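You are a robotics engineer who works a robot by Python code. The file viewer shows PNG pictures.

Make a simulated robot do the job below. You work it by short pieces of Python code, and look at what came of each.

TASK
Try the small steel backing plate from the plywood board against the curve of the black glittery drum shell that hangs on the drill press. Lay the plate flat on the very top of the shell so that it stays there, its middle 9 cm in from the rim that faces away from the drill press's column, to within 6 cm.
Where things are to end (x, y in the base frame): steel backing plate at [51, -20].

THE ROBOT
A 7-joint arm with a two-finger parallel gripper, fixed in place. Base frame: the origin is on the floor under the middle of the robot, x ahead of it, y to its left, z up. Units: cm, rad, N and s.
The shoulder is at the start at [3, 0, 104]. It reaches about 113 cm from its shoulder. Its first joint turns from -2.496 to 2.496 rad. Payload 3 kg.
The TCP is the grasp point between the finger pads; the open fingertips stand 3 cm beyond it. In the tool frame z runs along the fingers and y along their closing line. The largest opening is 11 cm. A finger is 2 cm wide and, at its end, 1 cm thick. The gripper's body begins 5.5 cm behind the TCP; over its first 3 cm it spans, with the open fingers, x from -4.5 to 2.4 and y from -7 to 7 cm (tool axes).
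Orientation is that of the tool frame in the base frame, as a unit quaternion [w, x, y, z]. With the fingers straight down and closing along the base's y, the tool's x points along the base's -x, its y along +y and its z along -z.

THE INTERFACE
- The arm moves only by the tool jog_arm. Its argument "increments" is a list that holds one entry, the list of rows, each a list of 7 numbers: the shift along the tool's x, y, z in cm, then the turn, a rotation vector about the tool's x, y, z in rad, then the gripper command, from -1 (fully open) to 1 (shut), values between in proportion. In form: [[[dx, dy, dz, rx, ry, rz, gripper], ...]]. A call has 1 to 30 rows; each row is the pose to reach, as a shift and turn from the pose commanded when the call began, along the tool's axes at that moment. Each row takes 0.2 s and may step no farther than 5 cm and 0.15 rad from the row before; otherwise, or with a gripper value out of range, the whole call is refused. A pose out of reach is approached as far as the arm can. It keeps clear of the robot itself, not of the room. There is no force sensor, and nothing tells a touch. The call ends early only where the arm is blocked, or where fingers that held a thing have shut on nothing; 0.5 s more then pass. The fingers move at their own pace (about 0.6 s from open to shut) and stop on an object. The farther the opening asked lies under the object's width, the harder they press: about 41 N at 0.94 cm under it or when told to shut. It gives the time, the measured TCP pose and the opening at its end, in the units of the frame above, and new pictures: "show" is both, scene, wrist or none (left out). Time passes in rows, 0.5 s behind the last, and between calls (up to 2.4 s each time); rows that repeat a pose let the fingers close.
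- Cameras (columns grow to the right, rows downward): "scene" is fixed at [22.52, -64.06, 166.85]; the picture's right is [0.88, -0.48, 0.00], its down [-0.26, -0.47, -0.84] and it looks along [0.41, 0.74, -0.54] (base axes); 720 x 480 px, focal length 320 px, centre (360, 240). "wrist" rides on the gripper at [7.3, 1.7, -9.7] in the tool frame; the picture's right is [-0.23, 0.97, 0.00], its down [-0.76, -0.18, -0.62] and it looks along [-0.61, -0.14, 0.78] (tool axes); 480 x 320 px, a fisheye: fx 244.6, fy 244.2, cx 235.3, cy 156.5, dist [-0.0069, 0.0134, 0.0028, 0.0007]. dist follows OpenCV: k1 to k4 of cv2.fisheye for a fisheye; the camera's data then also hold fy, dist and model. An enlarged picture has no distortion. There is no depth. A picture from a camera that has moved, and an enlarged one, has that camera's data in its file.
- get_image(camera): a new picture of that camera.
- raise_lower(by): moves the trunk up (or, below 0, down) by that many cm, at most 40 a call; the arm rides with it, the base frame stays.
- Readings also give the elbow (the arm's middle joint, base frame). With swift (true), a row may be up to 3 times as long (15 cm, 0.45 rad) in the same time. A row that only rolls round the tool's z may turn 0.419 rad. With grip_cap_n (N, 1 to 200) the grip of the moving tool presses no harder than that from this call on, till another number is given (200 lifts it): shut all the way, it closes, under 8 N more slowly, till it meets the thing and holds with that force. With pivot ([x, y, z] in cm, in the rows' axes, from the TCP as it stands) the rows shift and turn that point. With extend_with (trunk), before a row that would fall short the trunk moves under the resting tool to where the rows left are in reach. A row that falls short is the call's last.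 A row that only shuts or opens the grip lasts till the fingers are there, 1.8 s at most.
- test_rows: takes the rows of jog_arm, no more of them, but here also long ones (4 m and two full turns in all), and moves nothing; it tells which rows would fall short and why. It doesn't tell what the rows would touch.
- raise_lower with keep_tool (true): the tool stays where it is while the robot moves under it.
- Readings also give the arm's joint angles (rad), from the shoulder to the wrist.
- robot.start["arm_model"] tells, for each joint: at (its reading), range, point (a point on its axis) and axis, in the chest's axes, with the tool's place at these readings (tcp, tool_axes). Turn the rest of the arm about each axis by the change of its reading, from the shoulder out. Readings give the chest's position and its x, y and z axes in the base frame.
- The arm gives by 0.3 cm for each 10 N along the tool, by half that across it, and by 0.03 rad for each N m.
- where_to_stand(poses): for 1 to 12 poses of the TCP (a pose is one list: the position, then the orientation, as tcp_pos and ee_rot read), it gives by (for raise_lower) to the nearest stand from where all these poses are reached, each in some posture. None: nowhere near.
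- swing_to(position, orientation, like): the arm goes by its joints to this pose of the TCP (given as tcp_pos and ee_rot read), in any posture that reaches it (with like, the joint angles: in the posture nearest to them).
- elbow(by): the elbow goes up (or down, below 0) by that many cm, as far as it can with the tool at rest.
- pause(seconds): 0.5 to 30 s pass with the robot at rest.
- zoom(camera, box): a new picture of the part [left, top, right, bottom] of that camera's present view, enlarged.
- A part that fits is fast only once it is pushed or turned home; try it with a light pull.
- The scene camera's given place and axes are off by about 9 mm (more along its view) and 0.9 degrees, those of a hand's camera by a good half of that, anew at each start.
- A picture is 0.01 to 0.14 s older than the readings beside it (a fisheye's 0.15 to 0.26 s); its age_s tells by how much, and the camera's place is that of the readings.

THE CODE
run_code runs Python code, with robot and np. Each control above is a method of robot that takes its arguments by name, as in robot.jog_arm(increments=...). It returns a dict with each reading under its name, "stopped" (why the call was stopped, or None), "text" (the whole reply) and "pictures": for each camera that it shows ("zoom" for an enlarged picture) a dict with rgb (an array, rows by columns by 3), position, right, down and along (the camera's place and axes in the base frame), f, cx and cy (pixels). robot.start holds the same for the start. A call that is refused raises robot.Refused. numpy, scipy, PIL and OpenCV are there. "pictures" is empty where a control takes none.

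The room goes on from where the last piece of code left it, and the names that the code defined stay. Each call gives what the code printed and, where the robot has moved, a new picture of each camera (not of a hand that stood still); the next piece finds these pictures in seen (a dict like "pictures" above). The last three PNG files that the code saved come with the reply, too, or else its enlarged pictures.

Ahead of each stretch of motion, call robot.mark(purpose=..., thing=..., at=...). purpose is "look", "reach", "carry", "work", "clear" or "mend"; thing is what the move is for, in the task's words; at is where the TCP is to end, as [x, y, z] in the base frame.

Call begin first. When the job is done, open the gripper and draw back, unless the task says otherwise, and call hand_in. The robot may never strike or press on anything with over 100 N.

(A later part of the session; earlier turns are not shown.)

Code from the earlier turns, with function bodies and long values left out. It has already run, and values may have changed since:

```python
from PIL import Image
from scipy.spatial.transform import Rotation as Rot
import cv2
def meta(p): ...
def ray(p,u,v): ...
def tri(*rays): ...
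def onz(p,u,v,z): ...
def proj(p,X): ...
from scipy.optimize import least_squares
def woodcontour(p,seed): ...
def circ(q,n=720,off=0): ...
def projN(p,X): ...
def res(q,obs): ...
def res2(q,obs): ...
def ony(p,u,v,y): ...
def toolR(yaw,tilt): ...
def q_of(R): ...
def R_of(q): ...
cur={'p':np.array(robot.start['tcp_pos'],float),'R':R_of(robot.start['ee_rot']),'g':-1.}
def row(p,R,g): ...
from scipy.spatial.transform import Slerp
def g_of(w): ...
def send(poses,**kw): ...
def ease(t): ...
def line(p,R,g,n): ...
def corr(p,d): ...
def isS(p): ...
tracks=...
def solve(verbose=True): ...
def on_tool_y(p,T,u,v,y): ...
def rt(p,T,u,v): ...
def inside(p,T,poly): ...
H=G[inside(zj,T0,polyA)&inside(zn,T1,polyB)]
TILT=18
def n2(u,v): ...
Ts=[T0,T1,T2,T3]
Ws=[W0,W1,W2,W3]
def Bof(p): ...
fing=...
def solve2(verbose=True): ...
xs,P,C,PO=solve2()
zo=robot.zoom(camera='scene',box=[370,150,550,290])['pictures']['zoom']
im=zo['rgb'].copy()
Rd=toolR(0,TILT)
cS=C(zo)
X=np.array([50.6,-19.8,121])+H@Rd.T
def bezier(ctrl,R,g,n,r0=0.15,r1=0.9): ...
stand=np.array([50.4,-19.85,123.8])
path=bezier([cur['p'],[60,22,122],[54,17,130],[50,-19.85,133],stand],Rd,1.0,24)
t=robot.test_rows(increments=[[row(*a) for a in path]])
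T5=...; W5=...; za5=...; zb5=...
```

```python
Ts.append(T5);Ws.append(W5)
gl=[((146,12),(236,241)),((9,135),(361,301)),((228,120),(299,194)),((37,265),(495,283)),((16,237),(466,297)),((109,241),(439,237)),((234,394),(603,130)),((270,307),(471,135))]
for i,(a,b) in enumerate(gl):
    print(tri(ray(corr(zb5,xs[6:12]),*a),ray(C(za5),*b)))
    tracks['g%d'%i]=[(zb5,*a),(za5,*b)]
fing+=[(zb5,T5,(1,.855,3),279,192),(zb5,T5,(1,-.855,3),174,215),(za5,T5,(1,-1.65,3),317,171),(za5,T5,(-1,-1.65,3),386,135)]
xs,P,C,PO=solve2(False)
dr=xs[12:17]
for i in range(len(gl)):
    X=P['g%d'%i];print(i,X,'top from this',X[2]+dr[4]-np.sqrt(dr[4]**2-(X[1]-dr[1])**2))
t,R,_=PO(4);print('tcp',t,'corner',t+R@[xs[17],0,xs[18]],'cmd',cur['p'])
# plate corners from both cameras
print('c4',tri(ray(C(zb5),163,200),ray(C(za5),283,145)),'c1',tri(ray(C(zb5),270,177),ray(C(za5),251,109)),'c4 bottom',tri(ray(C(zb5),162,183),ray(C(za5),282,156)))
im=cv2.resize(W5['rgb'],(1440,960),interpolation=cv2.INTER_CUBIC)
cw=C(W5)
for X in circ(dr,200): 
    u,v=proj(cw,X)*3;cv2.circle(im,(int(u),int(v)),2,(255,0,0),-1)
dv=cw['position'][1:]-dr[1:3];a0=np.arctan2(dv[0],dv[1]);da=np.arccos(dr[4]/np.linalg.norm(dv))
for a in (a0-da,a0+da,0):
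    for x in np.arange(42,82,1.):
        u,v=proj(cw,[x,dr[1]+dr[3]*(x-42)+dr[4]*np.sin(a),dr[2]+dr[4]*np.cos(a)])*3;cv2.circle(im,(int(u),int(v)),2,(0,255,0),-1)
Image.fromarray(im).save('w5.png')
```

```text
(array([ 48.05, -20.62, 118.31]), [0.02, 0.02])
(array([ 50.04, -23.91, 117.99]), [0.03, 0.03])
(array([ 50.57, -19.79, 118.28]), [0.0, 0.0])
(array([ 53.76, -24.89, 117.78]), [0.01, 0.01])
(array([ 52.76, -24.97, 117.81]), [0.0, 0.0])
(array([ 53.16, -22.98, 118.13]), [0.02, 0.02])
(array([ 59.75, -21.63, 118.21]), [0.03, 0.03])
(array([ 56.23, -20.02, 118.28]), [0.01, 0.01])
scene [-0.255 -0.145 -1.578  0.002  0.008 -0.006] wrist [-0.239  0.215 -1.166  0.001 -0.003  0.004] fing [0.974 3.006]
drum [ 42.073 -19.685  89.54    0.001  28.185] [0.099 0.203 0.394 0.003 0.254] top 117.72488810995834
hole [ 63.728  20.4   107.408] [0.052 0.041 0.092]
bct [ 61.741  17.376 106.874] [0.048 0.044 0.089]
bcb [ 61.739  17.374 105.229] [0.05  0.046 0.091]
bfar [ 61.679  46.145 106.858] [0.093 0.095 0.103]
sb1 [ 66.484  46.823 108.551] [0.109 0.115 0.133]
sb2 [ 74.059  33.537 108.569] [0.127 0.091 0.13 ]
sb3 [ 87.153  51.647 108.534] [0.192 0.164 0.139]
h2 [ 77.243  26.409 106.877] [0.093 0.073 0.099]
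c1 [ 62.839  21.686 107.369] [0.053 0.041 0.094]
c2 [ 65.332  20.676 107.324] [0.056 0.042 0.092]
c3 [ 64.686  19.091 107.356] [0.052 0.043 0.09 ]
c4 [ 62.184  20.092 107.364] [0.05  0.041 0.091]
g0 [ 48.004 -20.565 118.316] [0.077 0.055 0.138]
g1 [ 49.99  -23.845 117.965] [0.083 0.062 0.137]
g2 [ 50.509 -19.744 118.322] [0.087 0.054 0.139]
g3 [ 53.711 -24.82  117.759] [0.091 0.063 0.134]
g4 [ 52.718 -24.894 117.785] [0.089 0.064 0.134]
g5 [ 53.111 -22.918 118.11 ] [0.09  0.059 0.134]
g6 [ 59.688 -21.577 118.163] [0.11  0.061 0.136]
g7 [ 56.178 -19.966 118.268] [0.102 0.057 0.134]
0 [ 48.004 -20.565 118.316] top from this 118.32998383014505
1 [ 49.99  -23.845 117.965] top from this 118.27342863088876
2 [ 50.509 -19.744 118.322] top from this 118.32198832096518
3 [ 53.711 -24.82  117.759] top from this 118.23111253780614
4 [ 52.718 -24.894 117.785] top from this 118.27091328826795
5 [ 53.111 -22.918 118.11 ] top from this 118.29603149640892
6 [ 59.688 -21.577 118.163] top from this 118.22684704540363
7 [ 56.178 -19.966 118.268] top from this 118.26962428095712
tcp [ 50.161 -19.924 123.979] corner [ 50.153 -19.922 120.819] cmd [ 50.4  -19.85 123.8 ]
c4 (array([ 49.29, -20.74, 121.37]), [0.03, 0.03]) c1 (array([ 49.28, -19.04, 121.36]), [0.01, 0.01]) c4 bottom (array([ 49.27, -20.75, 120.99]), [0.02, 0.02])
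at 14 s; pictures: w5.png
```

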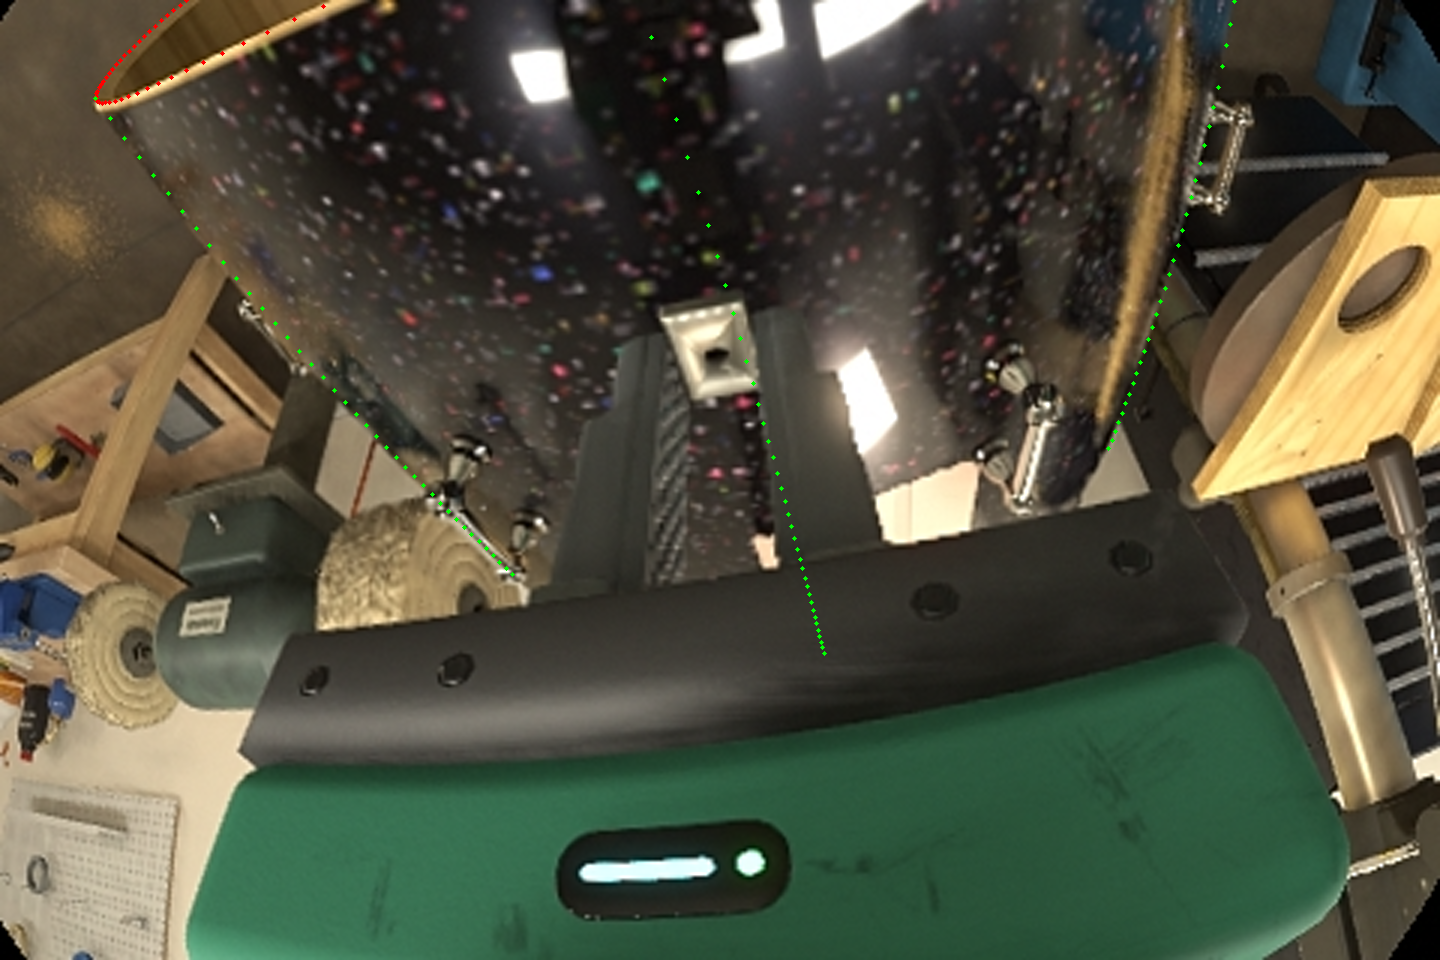

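```python
pd=cur['p']+[0.38,0.05,-2.6]
robot.mark(purpose='carry',thing='steel backing plate',at=[50.6,-19.85,121.4])
r=send(line(pd,Rd,1.0,6),show='both')
T6=(np.array(r['tcp_pos']),R_of(r['ee_rot']));W6=r['pictures']['wrist']
zb6=robot.zoom(camera='wrist',box=[180,60,300,180])['pictures']['zoom']
za6=robot.zoom(camera='scene',box=[335,275,425,335])['pictures']['zoom']
```

```text
time_s: 15.0
tcp_pos: [50.75, -19.92, 121.36]
ee_rot: [0.154, 0.0, 0.988, 0.001]
opening: 1.71
joint angles: [0.222, 0.063, 0.279, 0.435, -0.534, 0.311, -0.147]
elbow: [22.34, -17.45, 154.51]
joints allow a turn about the tool's z of: [4.014, -3.142]
trunk travel left (down, up): [-41.8, 7.2]
chest position: [0.03, 0.04, 112.25]
chest axes: [[1.0, 0.0, -0.0006], [0.0, 1.0, 0.0001], [0.0006, -0.0001, 1.0]]
at 15 s; pictures: scene, wrist, 051_zoom.png, 052_zoom.png
```

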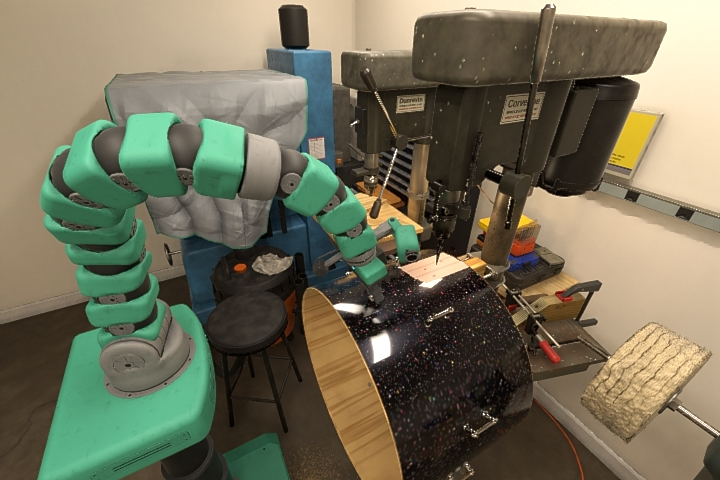

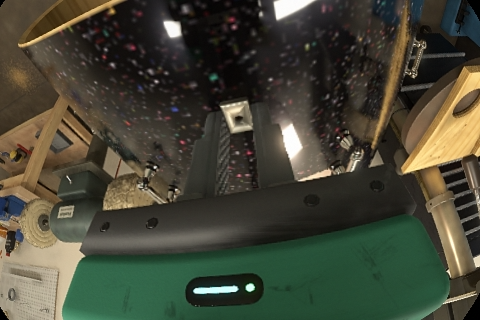

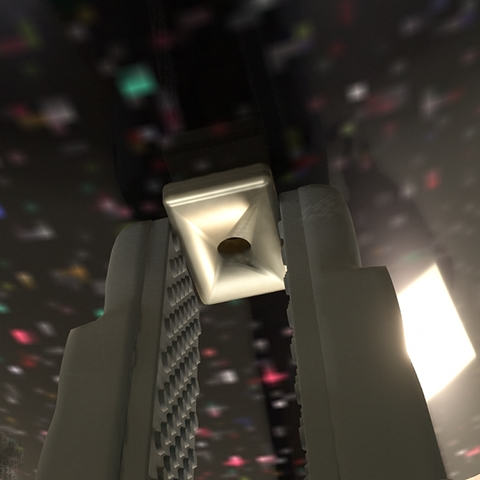

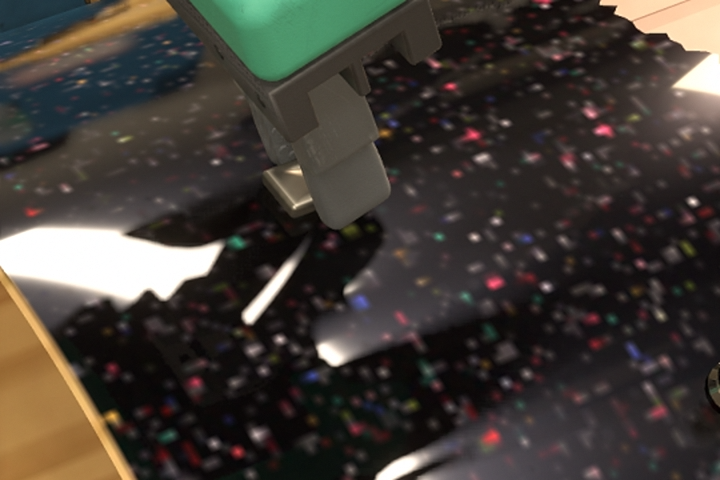

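```python
zs=robot.zoom(camera='scene',box=[360,290,390,310])['pictures']['zoom']
zw=robot.zoom(camera='wrist',box=[200,70,280,150])['pictures']['zoom']
def gam(a): return (255*(a/255.)**0.45).astype(np.uint8)
Image.fromarray(np.hstack([gam(zs['rgb']),gam(zw['rgb'])])).save('gap.png')
c6=corr(zb6,xs[6:12])
ob={'g0':(137,81),'g3':(23,337),'g6':(235,461),'g7':(273,377),'g5':(100,312)}
s=least_squares(lambda d:np.concatenate([proj(c6,P[k]-d)-uv for k,uv in ob.items()]),np.zeros(3));print(s.x,s.fun.round(1))
c6['position']=c6['position']+s.x
print('c4',tri(ray(c6,163,200),ray(C(za6),294,207)),'c1',tri(ray(c6,270,178),ray(C(za6),262,172)),'c4 bottom',tri(ray(c6,162,184),ray(C(za6),293,218)))
print('camera moved',c6['position']-C(zb5)['position'])
```

```text
[-0.044  0.001  0.238] [-0.4  0.9 -1.1 -1.6  0.9 -0.6  1.5 -0.4 -0.5  1.2]
c4 (array([ 49.77, -20.7 , 118.93]), [0.02, 0.02]) c1 (array([ 49.77, -18.99, 118.9 ]), [0.07, 0.07]) c4 bottom (array([ 49.76, -20.71, 118.55]), [0.04, 0.04])
camera moved [ 0.395  0.108 -2.296]
at 15 s; pictures: gap.png
```

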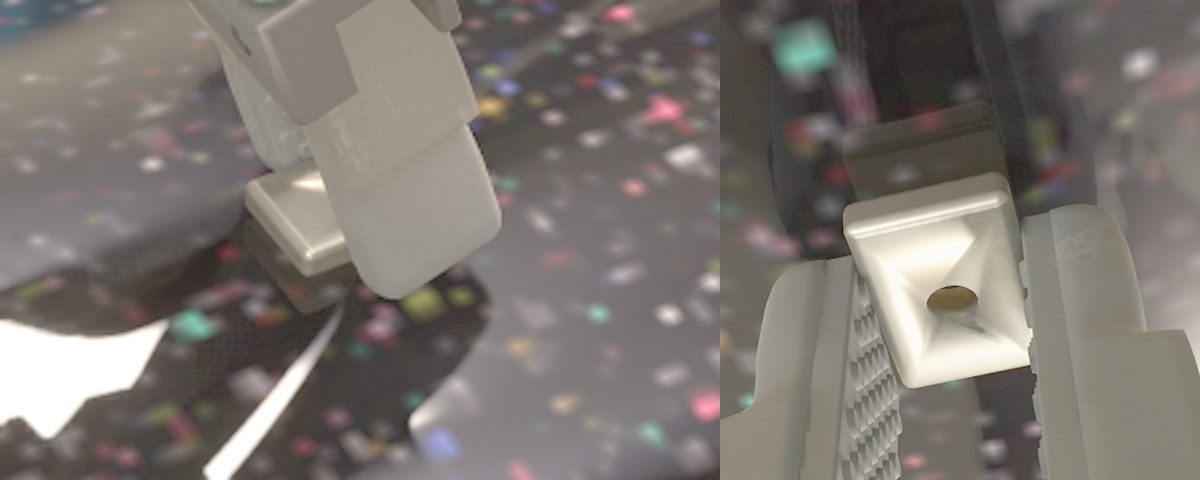

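```python
pd2=cur['p']+[0,0,-0.25]
r=send([(pd2,Rd,1.0)])
zw=robot.zoom(camera='wrist',box=[200,70,280,150])['pictures']['zoom']
zs=robot.zoom(camera='scene',box=[360,290,390,310])['pictures']['zoom']
Image.fromarray(np.hstack([gam(zs['rgb']),gam(zw['rgb'])])).save('gap.png')
robot.mark(purpose='clear',thing='steel backing plate',at=[45,-19.8,135])
r=send([(pd2,Rd,g_of(2.4)),(pd2,Rd,g_of(3.4))])
zw=robot.zoom(camera='wrist',box=[200,70,280,150])['pictures']['zoom']
zs=robot.zoom(camera='scene',box=[360,290,390,310])['pictures']['zoom']
Image.fromarray(np.hstack([gam(zs['rgb']),gam(zw['rgb'])])).save('gap2.png')
```

```text
time_s: 15.5
tcp_pos: [50.6, -19.83, 121.21]
ee_rot: [0.155, 0.0, 0.988, 0.001]
opening: 1.71
joint angles: [0.225, 0.063, 0.278, 0.438, -0.534, 0.307, -0.145]
elbow: [22.34, -17.45, 154.51]
joints allow a turn about the tool's z of: [4.014, -3.142]
trunk travel left (down, up): [-41.8, 7.2]
chest position: [-0.0, 0.05, 112.26]
chest axes: [[1.0, 0.0, -0.0003], [0.0, 1.0, 0.0], [0.0003, 0.0, 1.0]]
time_s: 16.7
tcp_pos: [50.58, -19.86, 121.21]
ee_rot: [0.157, 0.001, 0.988, -0.001]
opening: 3.42
joint angles: [0.225, 0.063, 0.278, 0.438, -0.534, 0.305, -0.145]
elbow: [22.34, -17.45, 154.51]
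joints allow a turn about the tool's z of: [4.014, -3.142]
trunk travel left (down, up): [-41.8, 7.2]
chest position: [-0.01, 0.05, 112.25]
chest axes: [[1.0, 0.0, -0.0002], [0.0, 1.0, 0.0], [0.0002, 0.0, 1.0]]
at 17 s; pictures: scene, wrist, gap.png, gap2.png
```

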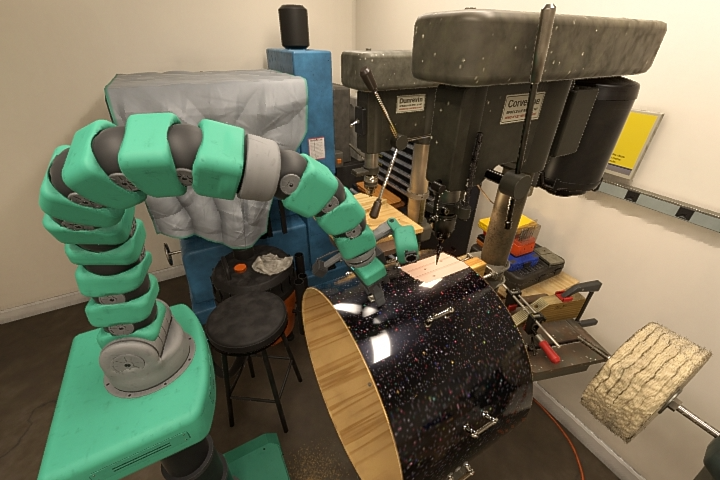

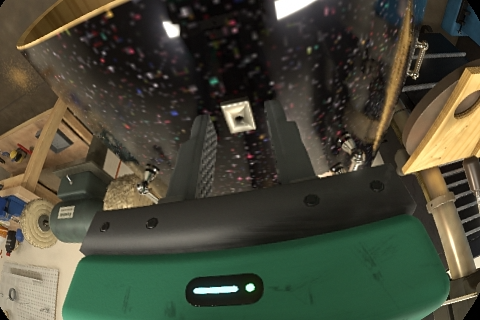

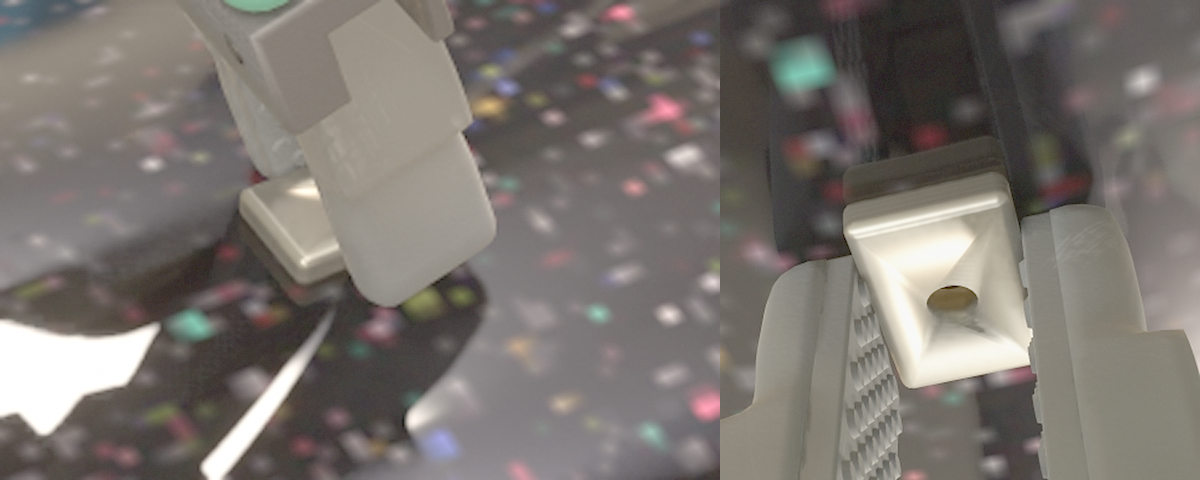

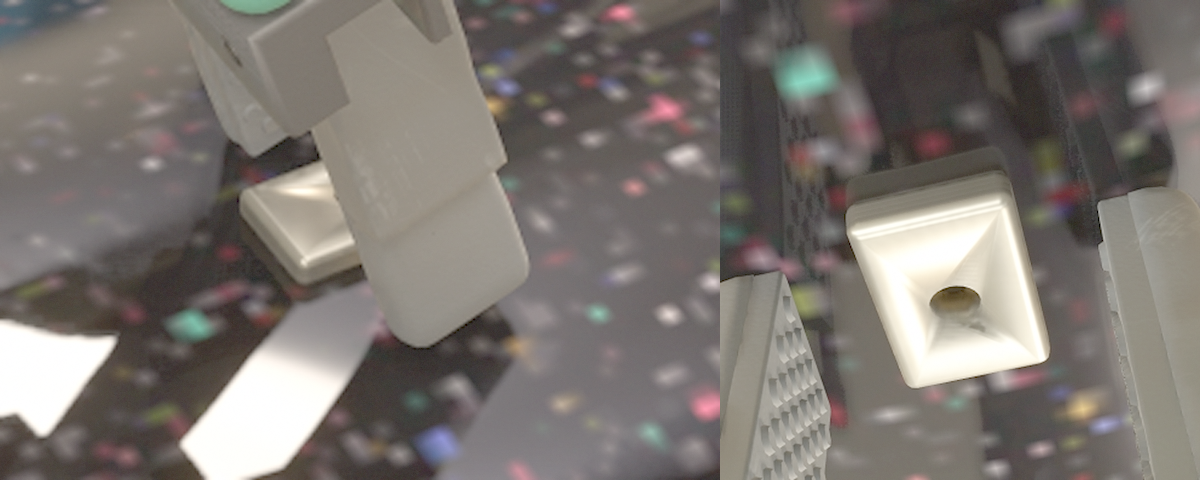

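```python
pe=cur['p']-15*Rd[:,2]
robot.mark(purpose='clear',thing='steel backing plate',at=pe.round(1).tolist())
r=send(line(pe,Rd,-1.0,9),show='both')
W7=r['pictures']['wrist']
u,v=proj(corr(W7,xs[6:12]),[51,-19.85,118.8]);print(u,v)
zw7=robot.zoom(camera='wrist',box=[int(u-50),max(0,int(v-60)),int(u+50),max(0,int(v-60))+100])['pictures']['zoom']
zs7=robot.zoom(camera='scene',box=[320,275,410,335])['pictures']['zoom']
```

```text
time_s: 19.0
tcp_pos: [45.83, -19.87, 135.32]
ee_rot: [0.157, 0.002, 0.988, -0.001]
opening: 10.82
joint angles: [0.138, 0.003, 0.271, 0.361, -0.48, 0.454, -0.202]
elbow: [14.87, -15.23, 160.39]
joints allow a turn about the tool's z of: [3.84, -3.142]
trunk travel left (down, up): [-41.8, 7.2]
chest position: [-0.0, 0.05, 112.25]
chest axes: [[1.0, 0.0, -0.0003], [0.0, 1.0, 0.0], [0.0003, 0.0, 1.0]]
238.3049841180987 58.241286247878136
at 19 s; pictures: scene, wrist, 064_zoom.png, 065_zoom.png
```

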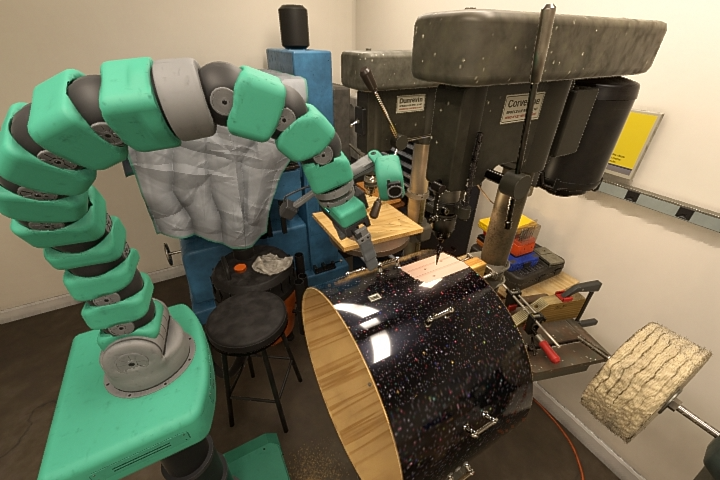

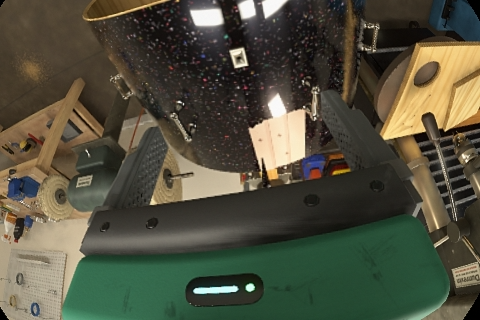

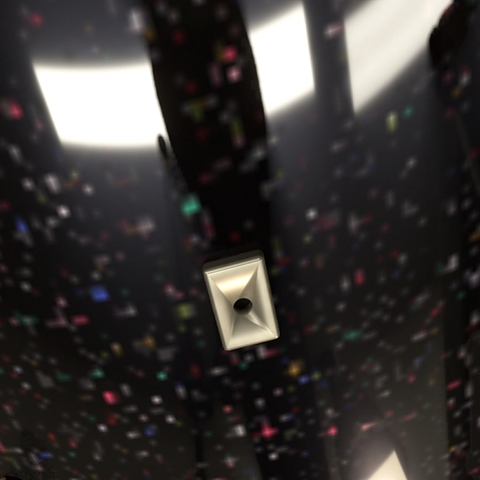

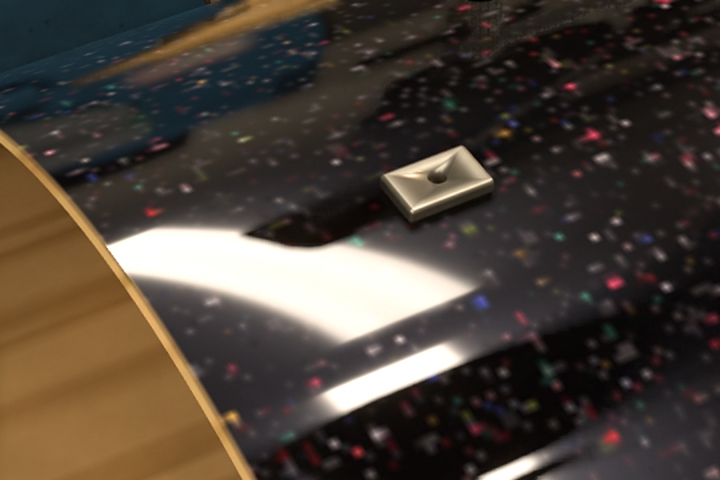

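```python
m=tri(ray(corr(zw7,xs[6:12]),243,306),ray(C(zs7),437,177));print(m)
print('rim',onz(C(zs7),112,254,118.3),onz(C(zs7),133,285,118.3))
```

```text
(array([ 51.1 , -19.75, 118.68]), [0.02, 0.02])
rim [ 41.932 -17.821 118.3  ] [ 41.93  -19.151 118.3  ]
at 19 s; pictures: none, as the robot has not moved
```

Request:
hand_in()

```text
Handed in.
```

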